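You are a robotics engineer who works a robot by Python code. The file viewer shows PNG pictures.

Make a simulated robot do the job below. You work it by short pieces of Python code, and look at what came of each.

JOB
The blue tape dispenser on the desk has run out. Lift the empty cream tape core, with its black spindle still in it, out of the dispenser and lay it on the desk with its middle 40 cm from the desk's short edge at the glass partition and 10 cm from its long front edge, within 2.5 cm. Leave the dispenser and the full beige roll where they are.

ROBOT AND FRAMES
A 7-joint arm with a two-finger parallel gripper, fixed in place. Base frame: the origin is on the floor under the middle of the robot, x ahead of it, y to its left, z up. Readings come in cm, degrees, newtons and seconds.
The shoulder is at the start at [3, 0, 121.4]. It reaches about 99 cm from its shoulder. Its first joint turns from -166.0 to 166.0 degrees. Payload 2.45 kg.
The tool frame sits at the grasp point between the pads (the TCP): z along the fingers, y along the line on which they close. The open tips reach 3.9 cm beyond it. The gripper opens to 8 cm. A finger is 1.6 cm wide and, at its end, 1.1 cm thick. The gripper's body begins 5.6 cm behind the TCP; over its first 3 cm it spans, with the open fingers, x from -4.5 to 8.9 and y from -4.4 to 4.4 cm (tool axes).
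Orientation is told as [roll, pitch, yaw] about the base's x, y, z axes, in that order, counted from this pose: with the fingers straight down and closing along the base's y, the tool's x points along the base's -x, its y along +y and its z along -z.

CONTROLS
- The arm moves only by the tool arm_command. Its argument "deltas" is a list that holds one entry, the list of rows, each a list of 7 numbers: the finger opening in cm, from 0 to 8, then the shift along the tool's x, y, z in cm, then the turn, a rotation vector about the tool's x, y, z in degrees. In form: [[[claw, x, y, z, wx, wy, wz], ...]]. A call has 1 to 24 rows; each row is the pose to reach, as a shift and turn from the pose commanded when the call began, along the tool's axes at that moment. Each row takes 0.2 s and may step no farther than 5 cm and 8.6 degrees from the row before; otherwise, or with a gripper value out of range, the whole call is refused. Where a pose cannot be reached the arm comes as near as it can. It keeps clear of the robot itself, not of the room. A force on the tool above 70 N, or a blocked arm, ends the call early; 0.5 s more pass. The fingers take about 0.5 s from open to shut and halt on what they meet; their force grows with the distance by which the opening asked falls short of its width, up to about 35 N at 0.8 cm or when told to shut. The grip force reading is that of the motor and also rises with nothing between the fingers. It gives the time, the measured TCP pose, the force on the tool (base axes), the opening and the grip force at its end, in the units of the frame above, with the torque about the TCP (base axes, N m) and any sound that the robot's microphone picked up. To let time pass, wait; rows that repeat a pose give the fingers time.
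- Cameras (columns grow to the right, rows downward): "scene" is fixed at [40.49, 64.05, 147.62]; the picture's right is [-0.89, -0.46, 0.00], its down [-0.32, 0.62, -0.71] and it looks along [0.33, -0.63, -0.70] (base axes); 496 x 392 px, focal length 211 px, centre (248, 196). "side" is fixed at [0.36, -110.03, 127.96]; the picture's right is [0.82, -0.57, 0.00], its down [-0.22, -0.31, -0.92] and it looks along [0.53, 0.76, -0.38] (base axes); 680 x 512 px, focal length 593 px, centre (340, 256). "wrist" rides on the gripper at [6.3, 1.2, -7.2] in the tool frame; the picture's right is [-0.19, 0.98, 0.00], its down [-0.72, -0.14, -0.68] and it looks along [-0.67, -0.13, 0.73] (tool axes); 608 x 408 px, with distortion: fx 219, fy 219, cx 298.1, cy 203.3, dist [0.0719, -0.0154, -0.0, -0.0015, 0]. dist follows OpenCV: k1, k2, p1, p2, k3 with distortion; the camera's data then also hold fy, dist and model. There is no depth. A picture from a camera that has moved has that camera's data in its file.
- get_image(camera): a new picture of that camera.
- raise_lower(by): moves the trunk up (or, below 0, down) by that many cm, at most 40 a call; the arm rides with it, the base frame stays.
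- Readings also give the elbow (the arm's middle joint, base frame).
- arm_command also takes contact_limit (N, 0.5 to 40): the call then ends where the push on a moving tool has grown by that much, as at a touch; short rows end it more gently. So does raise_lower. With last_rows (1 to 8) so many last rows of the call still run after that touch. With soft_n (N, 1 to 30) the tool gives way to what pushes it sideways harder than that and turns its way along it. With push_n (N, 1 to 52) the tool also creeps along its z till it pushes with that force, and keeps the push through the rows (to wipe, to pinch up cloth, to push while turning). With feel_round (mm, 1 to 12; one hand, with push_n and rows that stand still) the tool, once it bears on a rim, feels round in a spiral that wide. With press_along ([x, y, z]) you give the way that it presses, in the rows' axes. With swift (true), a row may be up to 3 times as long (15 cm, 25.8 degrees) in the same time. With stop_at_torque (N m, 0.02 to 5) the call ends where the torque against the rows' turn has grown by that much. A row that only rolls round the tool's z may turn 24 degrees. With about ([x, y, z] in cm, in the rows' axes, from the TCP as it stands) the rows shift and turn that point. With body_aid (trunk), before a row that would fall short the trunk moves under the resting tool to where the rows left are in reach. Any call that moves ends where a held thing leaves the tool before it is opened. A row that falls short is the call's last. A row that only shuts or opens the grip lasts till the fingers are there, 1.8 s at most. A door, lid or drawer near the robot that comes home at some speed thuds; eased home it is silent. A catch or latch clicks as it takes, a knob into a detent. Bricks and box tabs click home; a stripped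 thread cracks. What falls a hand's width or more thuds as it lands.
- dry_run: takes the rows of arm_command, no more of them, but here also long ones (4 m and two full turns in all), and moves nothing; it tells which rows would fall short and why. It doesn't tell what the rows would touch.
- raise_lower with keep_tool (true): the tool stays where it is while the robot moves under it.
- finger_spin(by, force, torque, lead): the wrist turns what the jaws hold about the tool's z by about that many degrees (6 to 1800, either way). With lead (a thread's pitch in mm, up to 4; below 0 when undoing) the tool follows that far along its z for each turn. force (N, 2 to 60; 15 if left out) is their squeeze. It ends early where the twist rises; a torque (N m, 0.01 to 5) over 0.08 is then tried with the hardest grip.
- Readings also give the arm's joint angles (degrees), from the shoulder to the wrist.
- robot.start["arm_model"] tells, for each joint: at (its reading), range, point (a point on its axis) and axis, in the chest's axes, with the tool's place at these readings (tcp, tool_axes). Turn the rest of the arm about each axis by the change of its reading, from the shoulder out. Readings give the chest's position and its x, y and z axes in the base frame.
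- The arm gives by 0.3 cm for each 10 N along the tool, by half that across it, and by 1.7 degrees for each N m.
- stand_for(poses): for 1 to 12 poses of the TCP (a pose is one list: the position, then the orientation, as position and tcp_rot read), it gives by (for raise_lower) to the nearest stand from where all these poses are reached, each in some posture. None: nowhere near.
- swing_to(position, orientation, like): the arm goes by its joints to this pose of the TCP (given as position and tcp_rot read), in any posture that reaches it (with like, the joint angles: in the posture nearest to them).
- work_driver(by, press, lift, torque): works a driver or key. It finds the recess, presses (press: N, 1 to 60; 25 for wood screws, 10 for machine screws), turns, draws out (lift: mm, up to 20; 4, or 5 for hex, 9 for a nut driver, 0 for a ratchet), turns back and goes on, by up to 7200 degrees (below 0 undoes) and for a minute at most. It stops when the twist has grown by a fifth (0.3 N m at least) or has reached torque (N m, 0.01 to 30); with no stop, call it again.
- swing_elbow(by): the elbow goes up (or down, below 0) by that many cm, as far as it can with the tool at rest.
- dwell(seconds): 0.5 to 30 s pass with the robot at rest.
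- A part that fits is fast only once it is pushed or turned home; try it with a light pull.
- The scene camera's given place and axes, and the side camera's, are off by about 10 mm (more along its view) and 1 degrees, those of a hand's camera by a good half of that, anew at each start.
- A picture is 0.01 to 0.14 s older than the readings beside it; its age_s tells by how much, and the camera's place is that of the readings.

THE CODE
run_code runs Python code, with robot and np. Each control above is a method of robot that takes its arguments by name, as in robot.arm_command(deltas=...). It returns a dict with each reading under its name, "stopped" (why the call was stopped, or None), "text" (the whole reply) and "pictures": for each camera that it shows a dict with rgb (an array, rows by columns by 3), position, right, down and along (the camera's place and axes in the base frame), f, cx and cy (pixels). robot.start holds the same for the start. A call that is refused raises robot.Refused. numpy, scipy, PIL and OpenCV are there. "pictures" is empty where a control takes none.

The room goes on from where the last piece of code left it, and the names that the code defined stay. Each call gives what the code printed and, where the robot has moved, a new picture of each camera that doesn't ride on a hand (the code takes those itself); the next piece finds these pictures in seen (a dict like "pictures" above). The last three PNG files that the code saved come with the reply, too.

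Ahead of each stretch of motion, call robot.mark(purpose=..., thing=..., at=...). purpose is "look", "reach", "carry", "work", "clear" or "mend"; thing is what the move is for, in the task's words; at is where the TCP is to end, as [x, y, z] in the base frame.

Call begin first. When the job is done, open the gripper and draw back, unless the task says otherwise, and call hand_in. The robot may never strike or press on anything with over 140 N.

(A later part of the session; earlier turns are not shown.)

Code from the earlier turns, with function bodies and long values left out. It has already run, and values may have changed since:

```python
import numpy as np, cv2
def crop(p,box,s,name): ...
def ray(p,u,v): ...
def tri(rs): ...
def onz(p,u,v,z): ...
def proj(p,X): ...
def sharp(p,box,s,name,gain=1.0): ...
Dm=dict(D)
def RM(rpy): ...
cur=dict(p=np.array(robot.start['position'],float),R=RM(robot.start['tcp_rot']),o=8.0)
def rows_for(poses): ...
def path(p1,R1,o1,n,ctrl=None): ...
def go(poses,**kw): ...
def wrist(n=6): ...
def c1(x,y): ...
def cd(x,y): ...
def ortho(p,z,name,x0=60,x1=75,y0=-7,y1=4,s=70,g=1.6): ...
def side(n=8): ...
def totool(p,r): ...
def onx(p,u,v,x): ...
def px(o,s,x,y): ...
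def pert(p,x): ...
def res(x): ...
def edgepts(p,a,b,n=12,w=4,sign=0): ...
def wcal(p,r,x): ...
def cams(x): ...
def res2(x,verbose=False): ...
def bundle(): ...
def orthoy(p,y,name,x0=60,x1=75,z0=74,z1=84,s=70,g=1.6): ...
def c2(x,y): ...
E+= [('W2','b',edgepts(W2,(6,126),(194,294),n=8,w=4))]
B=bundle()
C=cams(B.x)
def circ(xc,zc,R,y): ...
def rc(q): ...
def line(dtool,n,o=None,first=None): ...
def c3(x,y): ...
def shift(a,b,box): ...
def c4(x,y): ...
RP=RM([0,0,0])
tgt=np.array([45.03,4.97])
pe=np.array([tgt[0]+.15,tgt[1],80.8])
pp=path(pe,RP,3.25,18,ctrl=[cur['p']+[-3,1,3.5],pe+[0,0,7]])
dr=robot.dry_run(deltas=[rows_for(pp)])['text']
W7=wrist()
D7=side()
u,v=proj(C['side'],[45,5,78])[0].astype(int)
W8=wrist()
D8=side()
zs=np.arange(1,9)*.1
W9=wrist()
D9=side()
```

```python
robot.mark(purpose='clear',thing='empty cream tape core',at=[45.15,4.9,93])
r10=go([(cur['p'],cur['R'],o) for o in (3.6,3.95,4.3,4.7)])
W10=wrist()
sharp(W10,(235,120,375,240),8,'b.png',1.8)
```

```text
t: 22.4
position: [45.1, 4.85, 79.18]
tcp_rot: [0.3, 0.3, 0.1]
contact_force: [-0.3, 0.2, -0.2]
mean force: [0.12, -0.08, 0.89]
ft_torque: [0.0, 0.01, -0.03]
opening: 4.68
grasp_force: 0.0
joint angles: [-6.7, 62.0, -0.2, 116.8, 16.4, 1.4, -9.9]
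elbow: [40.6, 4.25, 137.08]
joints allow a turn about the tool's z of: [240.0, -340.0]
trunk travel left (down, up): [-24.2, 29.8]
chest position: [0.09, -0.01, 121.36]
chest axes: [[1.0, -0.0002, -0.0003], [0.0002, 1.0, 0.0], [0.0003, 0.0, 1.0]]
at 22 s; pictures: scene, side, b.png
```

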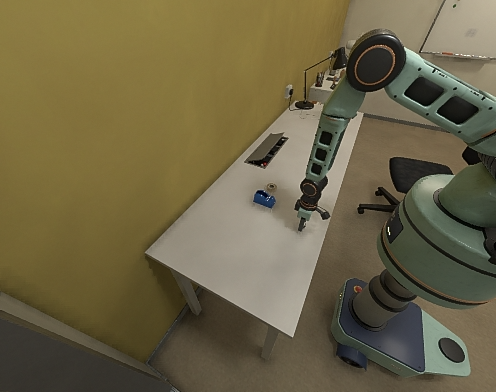

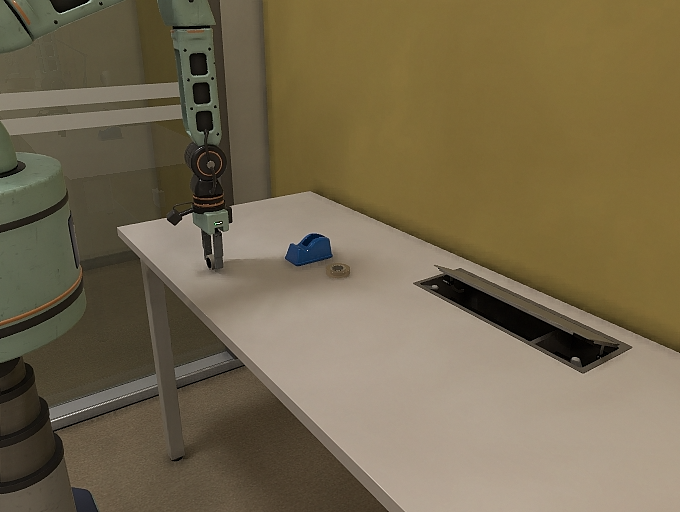

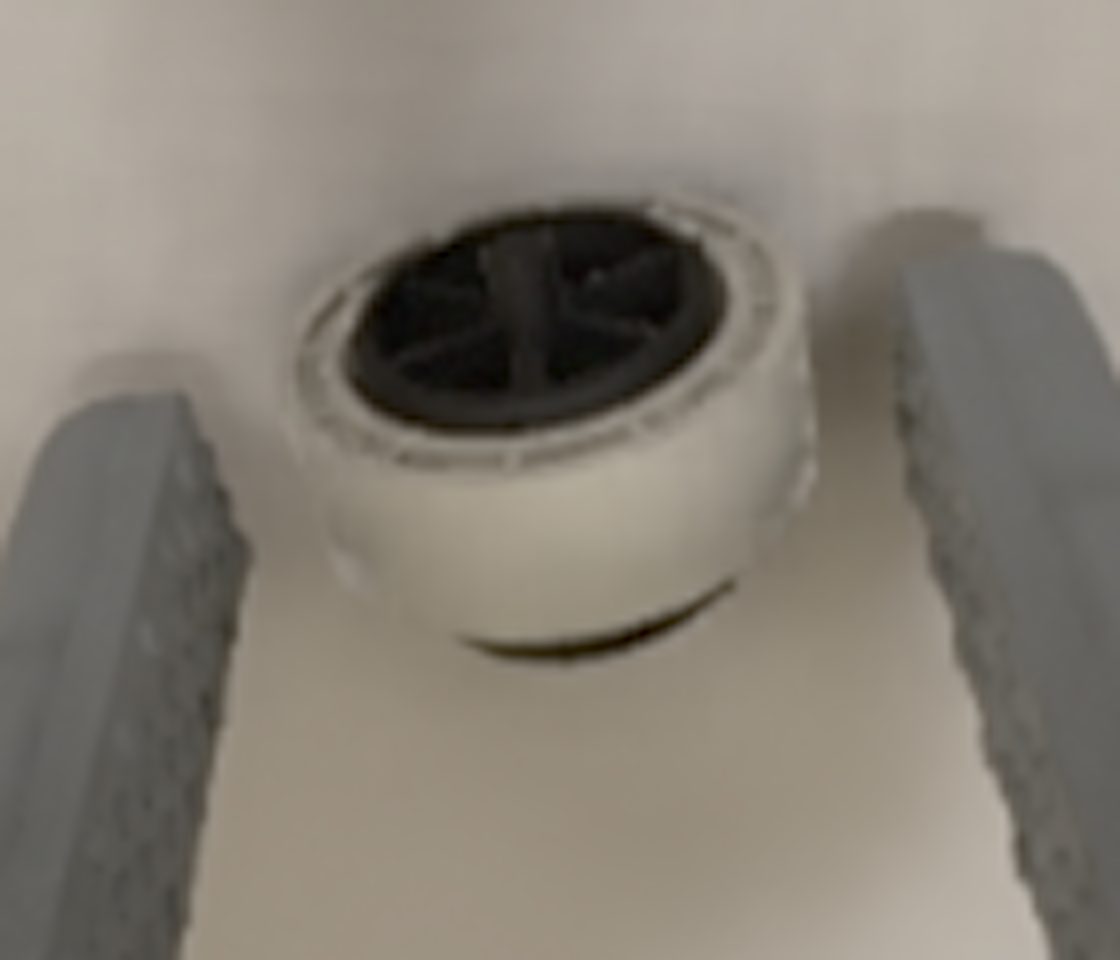

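```python
pp=path(cur['p']+[0,0,14],cur['R'],8.0,9)
pp=[(p,R,4.7 if i<2 else 8.0) for i,(p,R,o) in enumerate(pp)]
r11=go(pp)
W11=wrist();D11=side()
S11=robot.get_image(camera='scene')['pictures']['scene']
sharp(W11,(0,0,608,408),2,'c.png',1.3)
sharp(D11,(180,220,370,295),6,'a.png',1.4)
sharp(S11,(240,175,330,245),10,'b.png',1.2)
def dark(p,cam,X,h):
    u,v=proj(cam,X)[0].round().astype(int);g=np.asarray(p['rgb'],float)[v-h:v+h,u-h:u+h].mean(2)
    m=g<.4*np.median(g);yy,xx=np.nonzero(m);return (u-h+xx.mean(),v-h+yy.mean())
CW=wcal(W11,r11,B.x)
a=dark(W11,CW,[44.5,4.9,76.3],25);b=dark(D11,C['side'],[44.5,4.9,76.3],14)
print(a,b,tri([ray(CW,*a),ray(C['side'],*b)]))
print('dispenser shift px',shift(Dm,D11,(282,248,336,268)),'roll',shift(Dm,D11,(322,260,356,282)))
for cn in('W0','side','scene'):
    print(cn,[(ln,np.mean([onz(C[cn],*q,74.6) for q in pts],0).round(1)) for c_,ln,pts in E if c_==cn and ln in 'fl'])
```

```text
t: 24.6
position: [44.79, 4.87, 93.14]
tcp_rot: [0.3, 0.2, 0.0]
contact_force: [-0.7, -0.3, -1.2]
ft_torque: [0.0, -0.05, -0.02]
opening: 7.95
grasp_force: 0.0
joint angles: [-10.9, 41.6, -5.1, 125.5, 15.3, 13.7, -7.9]
elbow: [32.19, 5.22, 149.0]
joints allow a turn about the tool's z of: [230.0, -240.0]
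trunk travel left (down, up): [-24.2, 29.8]
chest position: [0.1, -0.01, 121.36]
chest axes: [[1.0, 0.0001, -0.0003], [-0.0001, 1.0, -0.0001], [0.0003, 0.0001, 1.0]]
(np.float64(300.56390977443607), np.float64(91.7406015037594)) (np.float64(211.734375), np.float64(262.4375)) (array([44.7 ,  4.92, 76.45]), [0.02, 0.02])
dispenser shift px [0.4 0.4] roll [-0.11  0.04]
W0 [('f', array([35.1,  9.8, 74.6])), ('l', array([40.9, 45.1, 74.6])), ('l', array([77.6, 45. , 74.6]))]
side [('f', array([ 35.2, -28.1,  74.6])), ('l', array([63.9, 46. , 74.6]))]
scene [('f', array([ 34.9, -16.5,  74.6])), ('l', array([62.2, 44.8, 74.6]))]
at 25 s; pictures: scene, side, c.png, a.png, b.png
```

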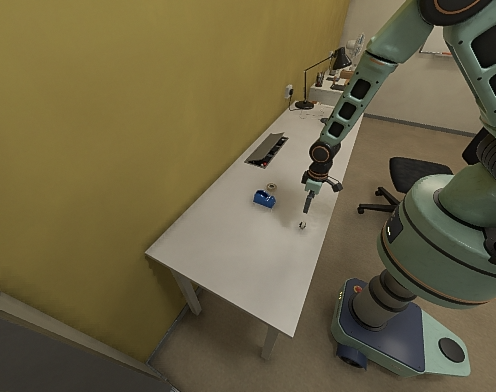

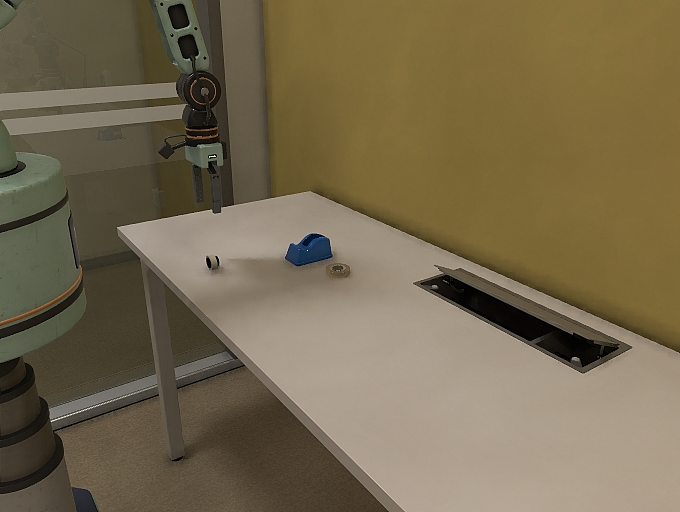

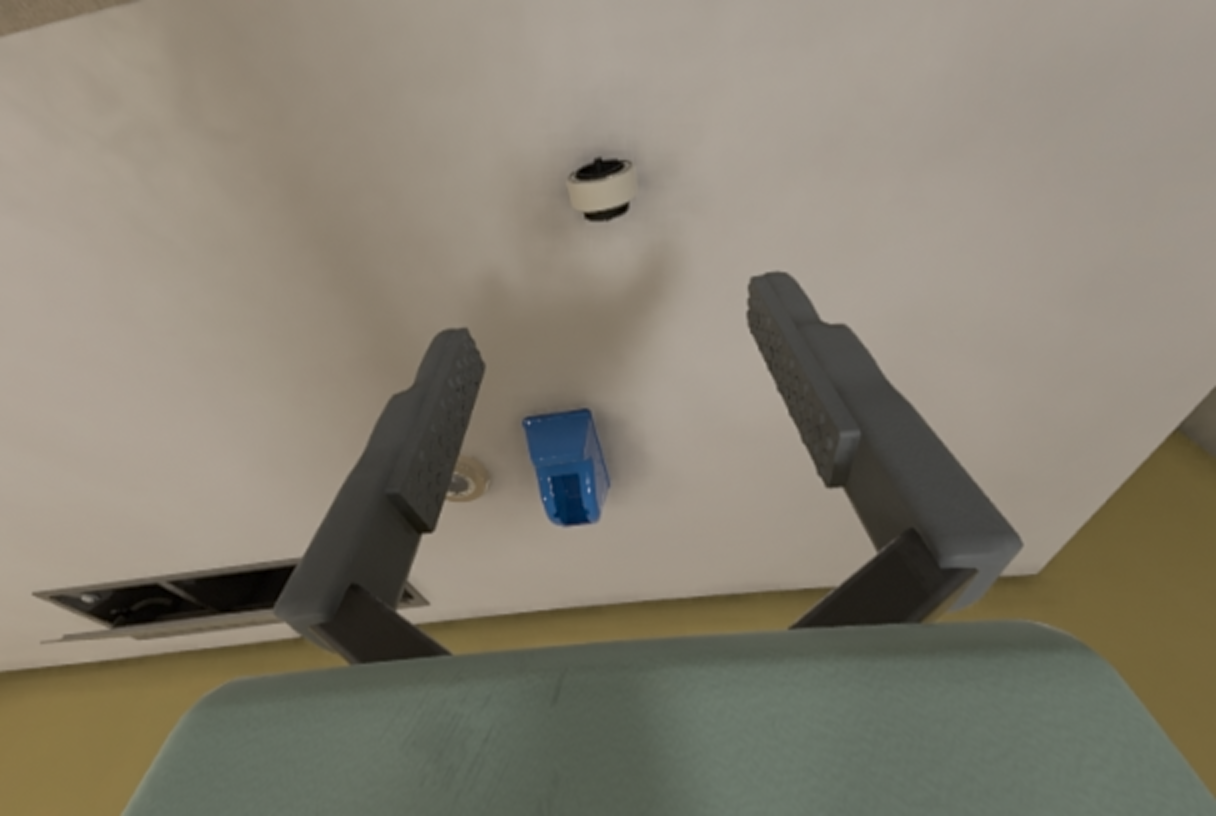

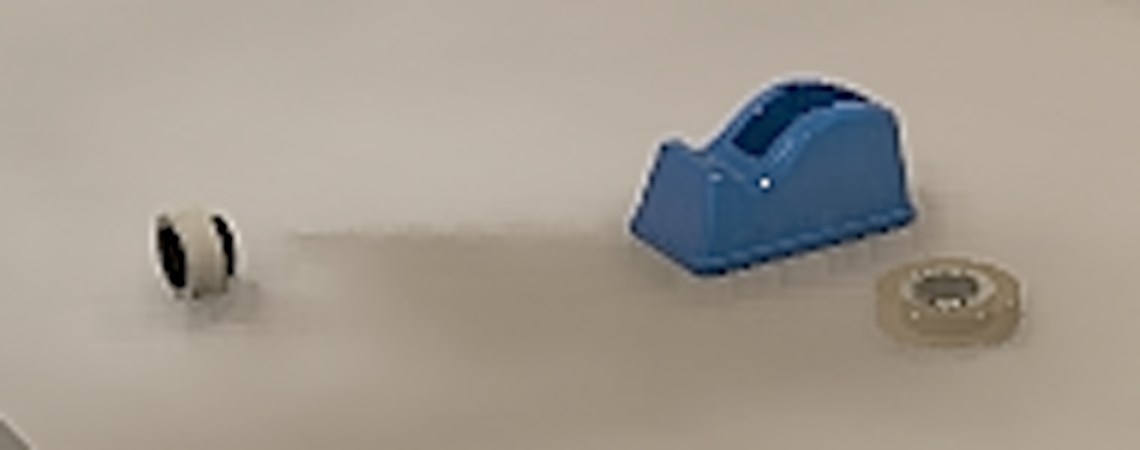

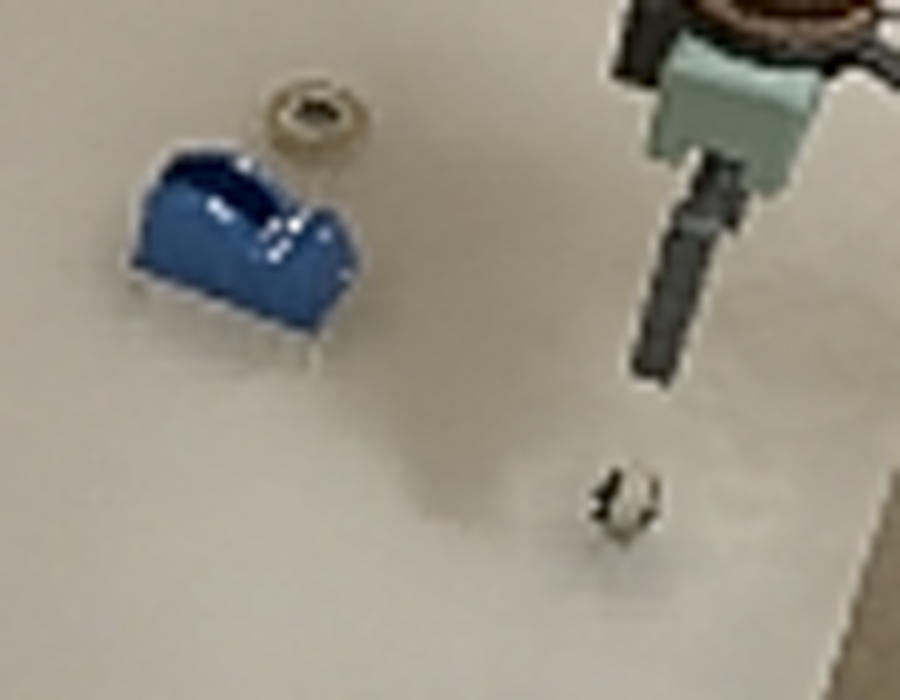

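Request:
hand_in()

```text
Handed in.
```

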